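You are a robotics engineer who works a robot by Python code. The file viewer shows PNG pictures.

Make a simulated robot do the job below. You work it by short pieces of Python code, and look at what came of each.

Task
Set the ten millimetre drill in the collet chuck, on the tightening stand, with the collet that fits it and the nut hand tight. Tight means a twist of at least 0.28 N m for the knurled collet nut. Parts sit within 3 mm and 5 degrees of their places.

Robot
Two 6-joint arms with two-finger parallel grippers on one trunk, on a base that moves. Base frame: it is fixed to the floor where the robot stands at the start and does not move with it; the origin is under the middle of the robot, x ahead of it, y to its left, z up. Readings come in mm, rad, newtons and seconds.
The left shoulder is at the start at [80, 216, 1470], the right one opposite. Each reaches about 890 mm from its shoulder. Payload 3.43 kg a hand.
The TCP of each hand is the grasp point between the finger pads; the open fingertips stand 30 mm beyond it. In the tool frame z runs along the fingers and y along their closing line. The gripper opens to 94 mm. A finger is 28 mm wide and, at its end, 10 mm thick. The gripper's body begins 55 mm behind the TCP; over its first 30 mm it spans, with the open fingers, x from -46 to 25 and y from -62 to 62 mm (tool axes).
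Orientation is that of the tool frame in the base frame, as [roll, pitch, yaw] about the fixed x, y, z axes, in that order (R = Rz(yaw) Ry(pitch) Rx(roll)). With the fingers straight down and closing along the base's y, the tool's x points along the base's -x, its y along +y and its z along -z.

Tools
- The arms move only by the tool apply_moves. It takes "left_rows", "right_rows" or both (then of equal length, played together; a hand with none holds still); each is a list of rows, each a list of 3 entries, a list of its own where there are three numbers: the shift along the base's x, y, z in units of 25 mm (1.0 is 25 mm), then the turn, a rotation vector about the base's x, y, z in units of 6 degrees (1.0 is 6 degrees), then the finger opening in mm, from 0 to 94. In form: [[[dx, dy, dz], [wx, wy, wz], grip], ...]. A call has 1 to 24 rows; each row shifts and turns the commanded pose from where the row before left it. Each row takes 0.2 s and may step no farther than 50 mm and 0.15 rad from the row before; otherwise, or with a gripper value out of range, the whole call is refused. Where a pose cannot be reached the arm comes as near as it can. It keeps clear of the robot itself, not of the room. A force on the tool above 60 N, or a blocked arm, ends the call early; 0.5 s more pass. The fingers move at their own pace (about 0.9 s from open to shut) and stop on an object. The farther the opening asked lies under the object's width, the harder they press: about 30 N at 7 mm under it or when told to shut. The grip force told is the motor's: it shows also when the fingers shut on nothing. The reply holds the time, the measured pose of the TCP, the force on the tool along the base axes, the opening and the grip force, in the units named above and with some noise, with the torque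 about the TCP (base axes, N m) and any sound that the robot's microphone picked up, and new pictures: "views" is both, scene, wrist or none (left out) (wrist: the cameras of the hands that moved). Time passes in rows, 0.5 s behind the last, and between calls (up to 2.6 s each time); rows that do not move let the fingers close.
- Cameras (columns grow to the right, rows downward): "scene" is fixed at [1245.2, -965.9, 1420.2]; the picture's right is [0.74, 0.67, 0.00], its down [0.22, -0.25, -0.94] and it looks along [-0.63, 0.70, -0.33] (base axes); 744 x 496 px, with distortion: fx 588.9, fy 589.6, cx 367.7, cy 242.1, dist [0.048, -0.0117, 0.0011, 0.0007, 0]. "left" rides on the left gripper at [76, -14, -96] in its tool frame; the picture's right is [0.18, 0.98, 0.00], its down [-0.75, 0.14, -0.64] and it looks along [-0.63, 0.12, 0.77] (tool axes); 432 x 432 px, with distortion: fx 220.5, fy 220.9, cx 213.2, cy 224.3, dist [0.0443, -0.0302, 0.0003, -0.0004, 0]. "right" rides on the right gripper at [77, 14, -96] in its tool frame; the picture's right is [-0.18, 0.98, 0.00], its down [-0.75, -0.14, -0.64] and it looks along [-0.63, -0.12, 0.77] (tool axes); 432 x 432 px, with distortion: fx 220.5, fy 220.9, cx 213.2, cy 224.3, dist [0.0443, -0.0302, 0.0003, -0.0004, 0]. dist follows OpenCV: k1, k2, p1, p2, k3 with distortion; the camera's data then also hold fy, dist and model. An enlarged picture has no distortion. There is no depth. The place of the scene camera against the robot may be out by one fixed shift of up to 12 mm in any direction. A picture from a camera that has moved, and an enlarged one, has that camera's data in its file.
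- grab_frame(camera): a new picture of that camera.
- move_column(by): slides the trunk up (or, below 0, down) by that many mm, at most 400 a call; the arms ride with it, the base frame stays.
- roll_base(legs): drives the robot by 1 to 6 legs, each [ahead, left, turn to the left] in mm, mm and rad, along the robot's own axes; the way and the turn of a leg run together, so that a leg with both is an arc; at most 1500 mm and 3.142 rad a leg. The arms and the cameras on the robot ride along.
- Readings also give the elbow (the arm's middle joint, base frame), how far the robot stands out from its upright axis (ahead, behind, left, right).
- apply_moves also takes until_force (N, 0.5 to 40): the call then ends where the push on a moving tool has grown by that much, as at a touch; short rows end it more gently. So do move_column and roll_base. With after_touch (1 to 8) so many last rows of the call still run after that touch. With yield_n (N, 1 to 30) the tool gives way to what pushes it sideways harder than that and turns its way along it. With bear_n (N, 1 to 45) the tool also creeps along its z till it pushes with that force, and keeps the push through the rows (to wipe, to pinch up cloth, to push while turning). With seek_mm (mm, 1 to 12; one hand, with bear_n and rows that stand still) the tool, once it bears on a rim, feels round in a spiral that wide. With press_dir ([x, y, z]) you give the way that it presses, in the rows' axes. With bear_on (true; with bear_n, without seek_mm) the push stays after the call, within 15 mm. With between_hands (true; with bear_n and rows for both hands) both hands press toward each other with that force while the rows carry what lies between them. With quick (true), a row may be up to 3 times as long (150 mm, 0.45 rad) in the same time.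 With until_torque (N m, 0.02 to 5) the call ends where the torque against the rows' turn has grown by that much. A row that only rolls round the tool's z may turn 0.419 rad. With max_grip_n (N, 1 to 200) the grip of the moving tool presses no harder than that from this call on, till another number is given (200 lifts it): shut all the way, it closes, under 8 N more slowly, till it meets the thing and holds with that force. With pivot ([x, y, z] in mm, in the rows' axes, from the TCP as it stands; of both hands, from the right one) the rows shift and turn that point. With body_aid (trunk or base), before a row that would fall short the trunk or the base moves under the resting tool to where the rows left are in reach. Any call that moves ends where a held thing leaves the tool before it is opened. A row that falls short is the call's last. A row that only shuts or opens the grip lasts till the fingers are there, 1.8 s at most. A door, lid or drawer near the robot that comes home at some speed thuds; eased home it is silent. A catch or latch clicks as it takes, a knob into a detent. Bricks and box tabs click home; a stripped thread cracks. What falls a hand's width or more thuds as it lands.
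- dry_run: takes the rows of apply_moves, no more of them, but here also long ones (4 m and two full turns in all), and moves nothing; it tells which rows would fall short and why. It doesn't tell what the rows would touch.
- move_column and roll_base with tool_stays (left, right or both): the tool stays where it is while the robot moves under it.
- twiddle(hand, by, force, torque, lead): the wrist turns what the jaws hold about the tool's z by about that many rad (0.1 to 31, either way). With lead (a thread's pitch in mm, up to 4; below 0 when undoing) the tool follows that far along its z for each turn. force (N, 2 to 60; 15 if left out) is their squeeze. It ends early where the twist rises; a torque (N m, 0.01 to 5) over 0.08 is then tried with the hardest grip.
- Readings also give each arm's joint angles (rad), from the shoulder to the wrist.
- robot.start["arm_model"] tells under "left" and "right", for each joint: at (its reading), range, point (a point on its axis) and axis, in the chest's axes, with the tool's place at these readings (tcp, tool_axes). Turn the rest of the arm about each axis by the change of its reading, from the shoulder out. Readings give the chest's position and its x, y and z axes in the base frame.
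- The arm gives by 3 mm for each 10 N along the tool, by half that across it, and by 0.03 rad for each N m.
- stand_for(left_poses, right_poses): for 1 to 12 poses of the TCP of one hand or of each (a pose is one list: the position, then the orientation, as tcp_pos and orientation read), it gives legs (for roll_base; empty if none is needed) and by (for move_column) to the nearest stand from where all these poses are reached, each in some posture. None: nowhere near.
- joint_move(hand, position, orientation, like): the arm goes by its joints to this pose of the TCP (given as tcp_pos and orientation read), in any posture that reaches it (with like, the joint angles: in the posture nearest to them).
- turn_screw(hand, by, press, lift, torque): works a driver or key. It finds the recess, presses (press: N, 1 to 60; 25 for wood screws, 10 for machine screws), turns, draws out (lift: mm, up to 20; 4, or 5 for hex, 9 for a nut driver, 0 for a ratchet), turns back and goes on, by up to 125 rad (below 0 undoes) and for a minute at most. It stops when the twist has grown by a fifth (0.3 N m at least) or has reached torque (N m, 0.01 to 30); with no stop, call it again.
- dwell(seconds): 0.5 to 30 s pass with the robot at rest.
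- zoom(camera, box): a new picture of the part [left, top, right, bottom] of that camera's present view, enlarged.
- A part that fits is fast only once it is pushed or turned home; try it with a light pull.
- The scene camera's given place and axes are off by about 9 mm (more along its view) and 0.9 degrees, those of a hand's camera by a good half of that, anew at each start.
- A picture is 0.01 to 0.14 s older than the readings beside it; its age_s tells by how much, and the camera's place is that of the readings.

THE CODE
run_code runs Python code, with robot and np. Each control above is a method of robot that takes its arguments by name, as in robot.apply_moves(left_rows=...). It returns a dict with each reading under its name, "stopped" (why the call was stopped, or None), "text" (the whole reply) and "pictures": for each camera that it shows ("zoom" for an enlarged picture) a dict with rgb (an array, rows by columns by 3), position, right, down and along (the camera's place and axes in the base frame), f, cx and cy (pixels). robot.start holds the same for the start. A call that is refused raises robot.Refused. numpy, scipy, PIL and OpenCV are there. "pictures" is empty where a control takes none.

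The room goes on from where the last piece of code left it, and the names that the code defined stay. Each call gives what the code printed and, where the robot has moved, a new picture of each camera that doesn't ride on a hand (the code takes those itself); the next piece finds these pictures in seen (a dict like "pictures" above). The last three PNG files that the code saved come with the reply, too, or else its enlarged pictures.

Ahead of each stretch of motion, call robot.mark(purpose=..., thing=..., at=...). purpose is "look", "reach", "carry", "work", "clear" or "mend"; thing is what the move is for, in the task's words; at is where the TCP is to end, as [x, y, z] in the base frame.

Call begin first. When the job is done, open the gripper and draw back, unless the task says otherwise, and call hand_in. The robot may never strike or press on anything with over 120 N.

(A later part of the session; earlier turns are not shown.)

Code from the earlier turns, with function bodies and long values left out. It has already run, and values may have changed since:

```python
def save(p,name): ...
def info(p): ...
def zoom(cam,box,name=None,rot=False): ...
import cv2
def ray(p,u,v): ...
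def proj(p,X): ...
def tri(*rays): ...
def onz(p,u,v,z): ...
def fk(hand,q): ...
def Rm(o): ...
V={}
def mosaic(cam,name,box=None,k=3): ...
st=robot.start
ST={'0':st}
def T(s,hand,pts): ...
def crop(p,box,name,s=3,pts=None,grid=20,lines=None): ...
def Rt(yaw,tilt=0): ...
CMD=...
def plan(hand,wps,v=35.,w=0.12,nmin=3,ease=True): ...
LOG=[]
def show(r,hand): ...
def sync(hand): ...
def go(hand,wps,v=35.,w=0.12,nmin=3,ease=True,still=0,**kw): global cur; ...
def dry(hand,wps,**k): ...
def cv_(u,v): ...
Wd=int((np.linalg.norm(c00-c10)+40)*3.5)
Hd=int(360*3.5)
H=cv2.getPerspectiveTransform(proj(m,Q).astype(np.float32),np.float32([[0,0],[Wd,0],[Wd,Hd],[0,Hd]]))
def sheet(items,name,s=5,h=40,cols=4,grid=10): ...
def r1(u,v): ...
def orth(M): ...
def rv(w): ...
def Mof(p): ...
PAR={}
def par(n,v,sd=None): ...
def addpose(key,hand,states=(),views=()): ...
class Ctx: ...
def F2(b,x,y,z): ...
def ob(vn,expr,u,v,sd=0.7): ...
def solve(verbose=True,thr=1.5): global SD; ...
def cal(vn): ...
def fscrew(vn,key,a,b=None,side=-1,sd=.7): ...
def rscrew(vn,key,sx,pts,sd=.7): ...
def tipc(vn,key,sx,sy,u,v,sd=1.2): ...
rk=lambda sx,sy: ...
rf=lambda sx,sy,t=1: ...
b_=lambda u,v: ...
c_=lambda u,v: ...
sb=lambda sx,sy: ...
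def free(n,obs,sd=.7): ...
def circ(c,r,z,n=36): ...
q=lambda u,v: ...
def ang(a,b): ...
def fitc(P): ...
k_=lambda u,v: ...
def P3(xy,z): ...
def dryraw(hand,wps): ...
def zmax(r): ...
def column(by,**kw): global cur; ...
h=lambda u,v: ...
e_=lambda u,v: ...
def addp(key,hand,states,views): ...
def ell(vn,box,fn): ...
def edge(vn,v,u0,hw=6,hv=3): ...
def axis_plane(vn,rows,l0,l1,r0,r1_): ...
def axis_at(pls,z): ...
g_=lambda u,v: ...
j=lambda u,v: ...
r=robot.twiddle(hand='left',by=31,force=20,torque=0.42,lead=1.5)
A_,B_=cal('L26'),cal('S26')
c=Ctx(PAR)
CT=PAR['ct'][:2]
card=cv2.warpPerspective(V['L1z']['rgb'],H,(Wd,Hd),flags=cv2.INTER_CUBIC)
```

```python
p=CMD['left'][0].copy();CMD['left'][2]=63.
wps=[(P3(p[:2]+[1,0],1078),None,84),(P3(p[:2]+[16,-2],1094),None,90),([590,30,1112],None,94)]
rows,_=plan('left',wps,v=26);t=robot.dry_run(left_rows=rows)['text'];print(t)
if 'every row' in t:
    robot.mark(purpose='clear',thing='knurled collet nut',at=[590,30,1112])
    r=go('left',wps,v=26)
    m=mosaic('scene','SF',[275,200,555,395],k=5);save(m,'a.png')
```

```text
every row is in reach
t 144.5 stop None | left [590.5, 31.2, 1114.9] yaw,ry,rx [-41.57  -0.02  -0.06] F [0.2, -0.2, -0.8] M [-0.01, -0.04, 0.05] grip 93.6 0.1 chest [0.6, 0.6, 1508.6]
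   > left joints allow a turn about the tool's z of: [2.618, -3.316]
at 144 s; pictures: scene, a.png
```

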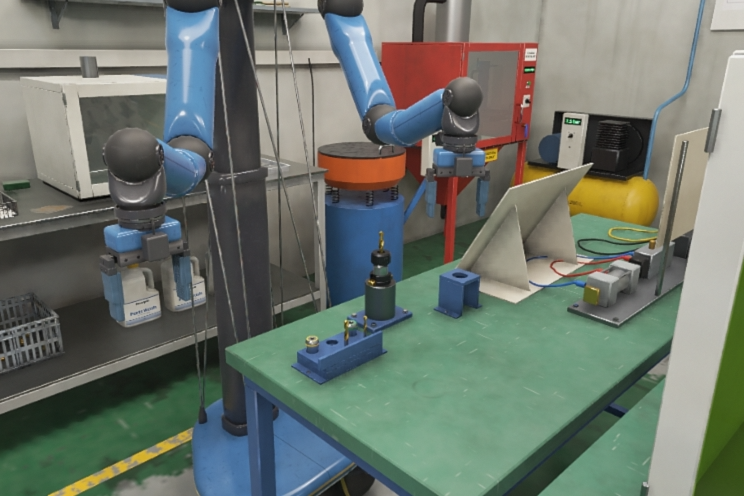

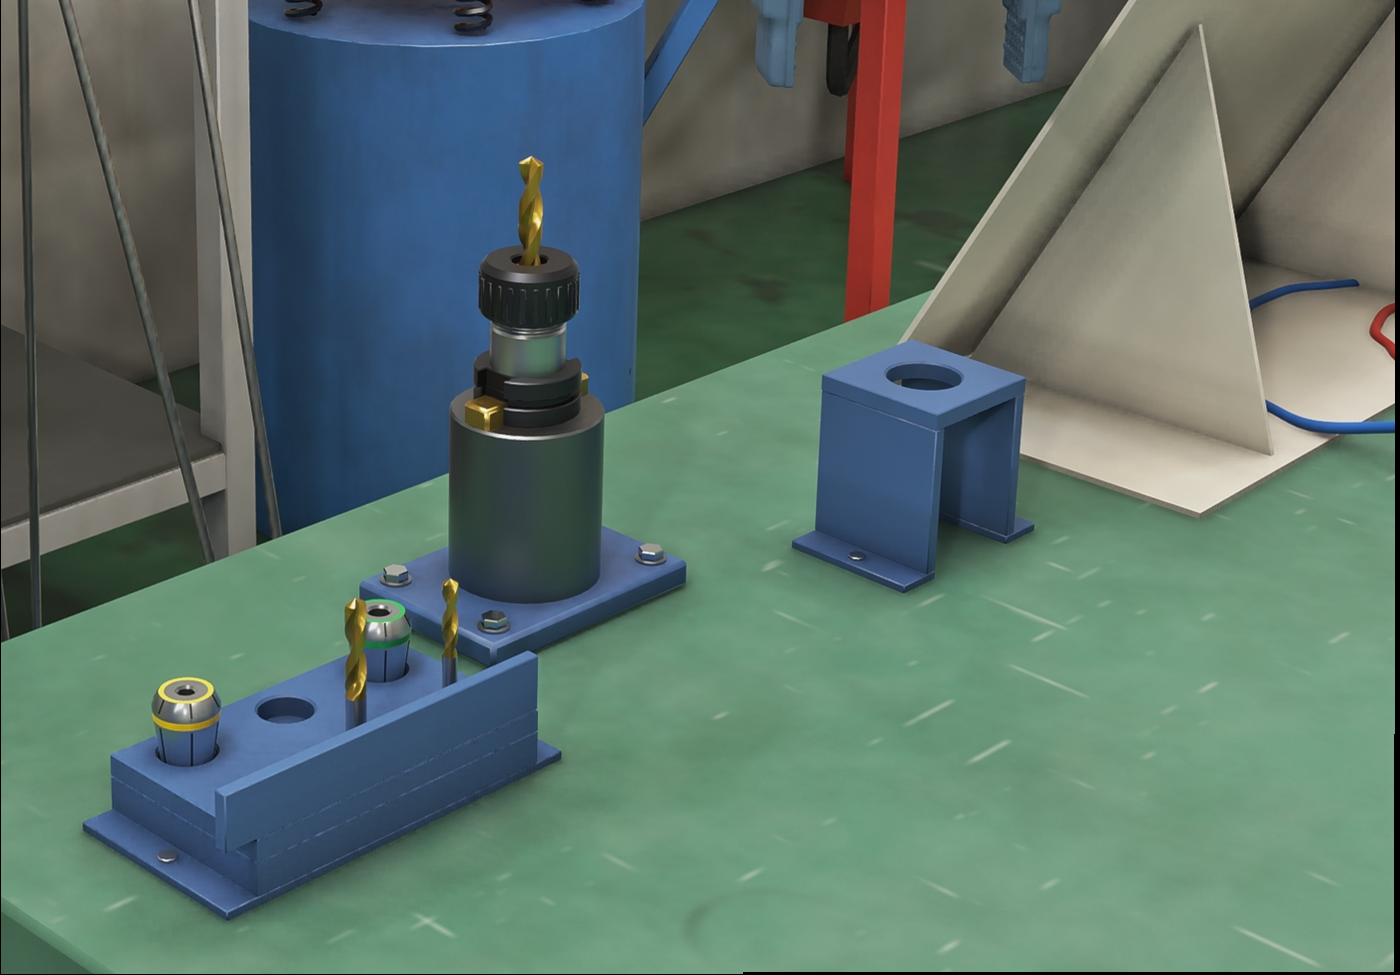

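Request:
hand_in()

```text
Handed in.
```

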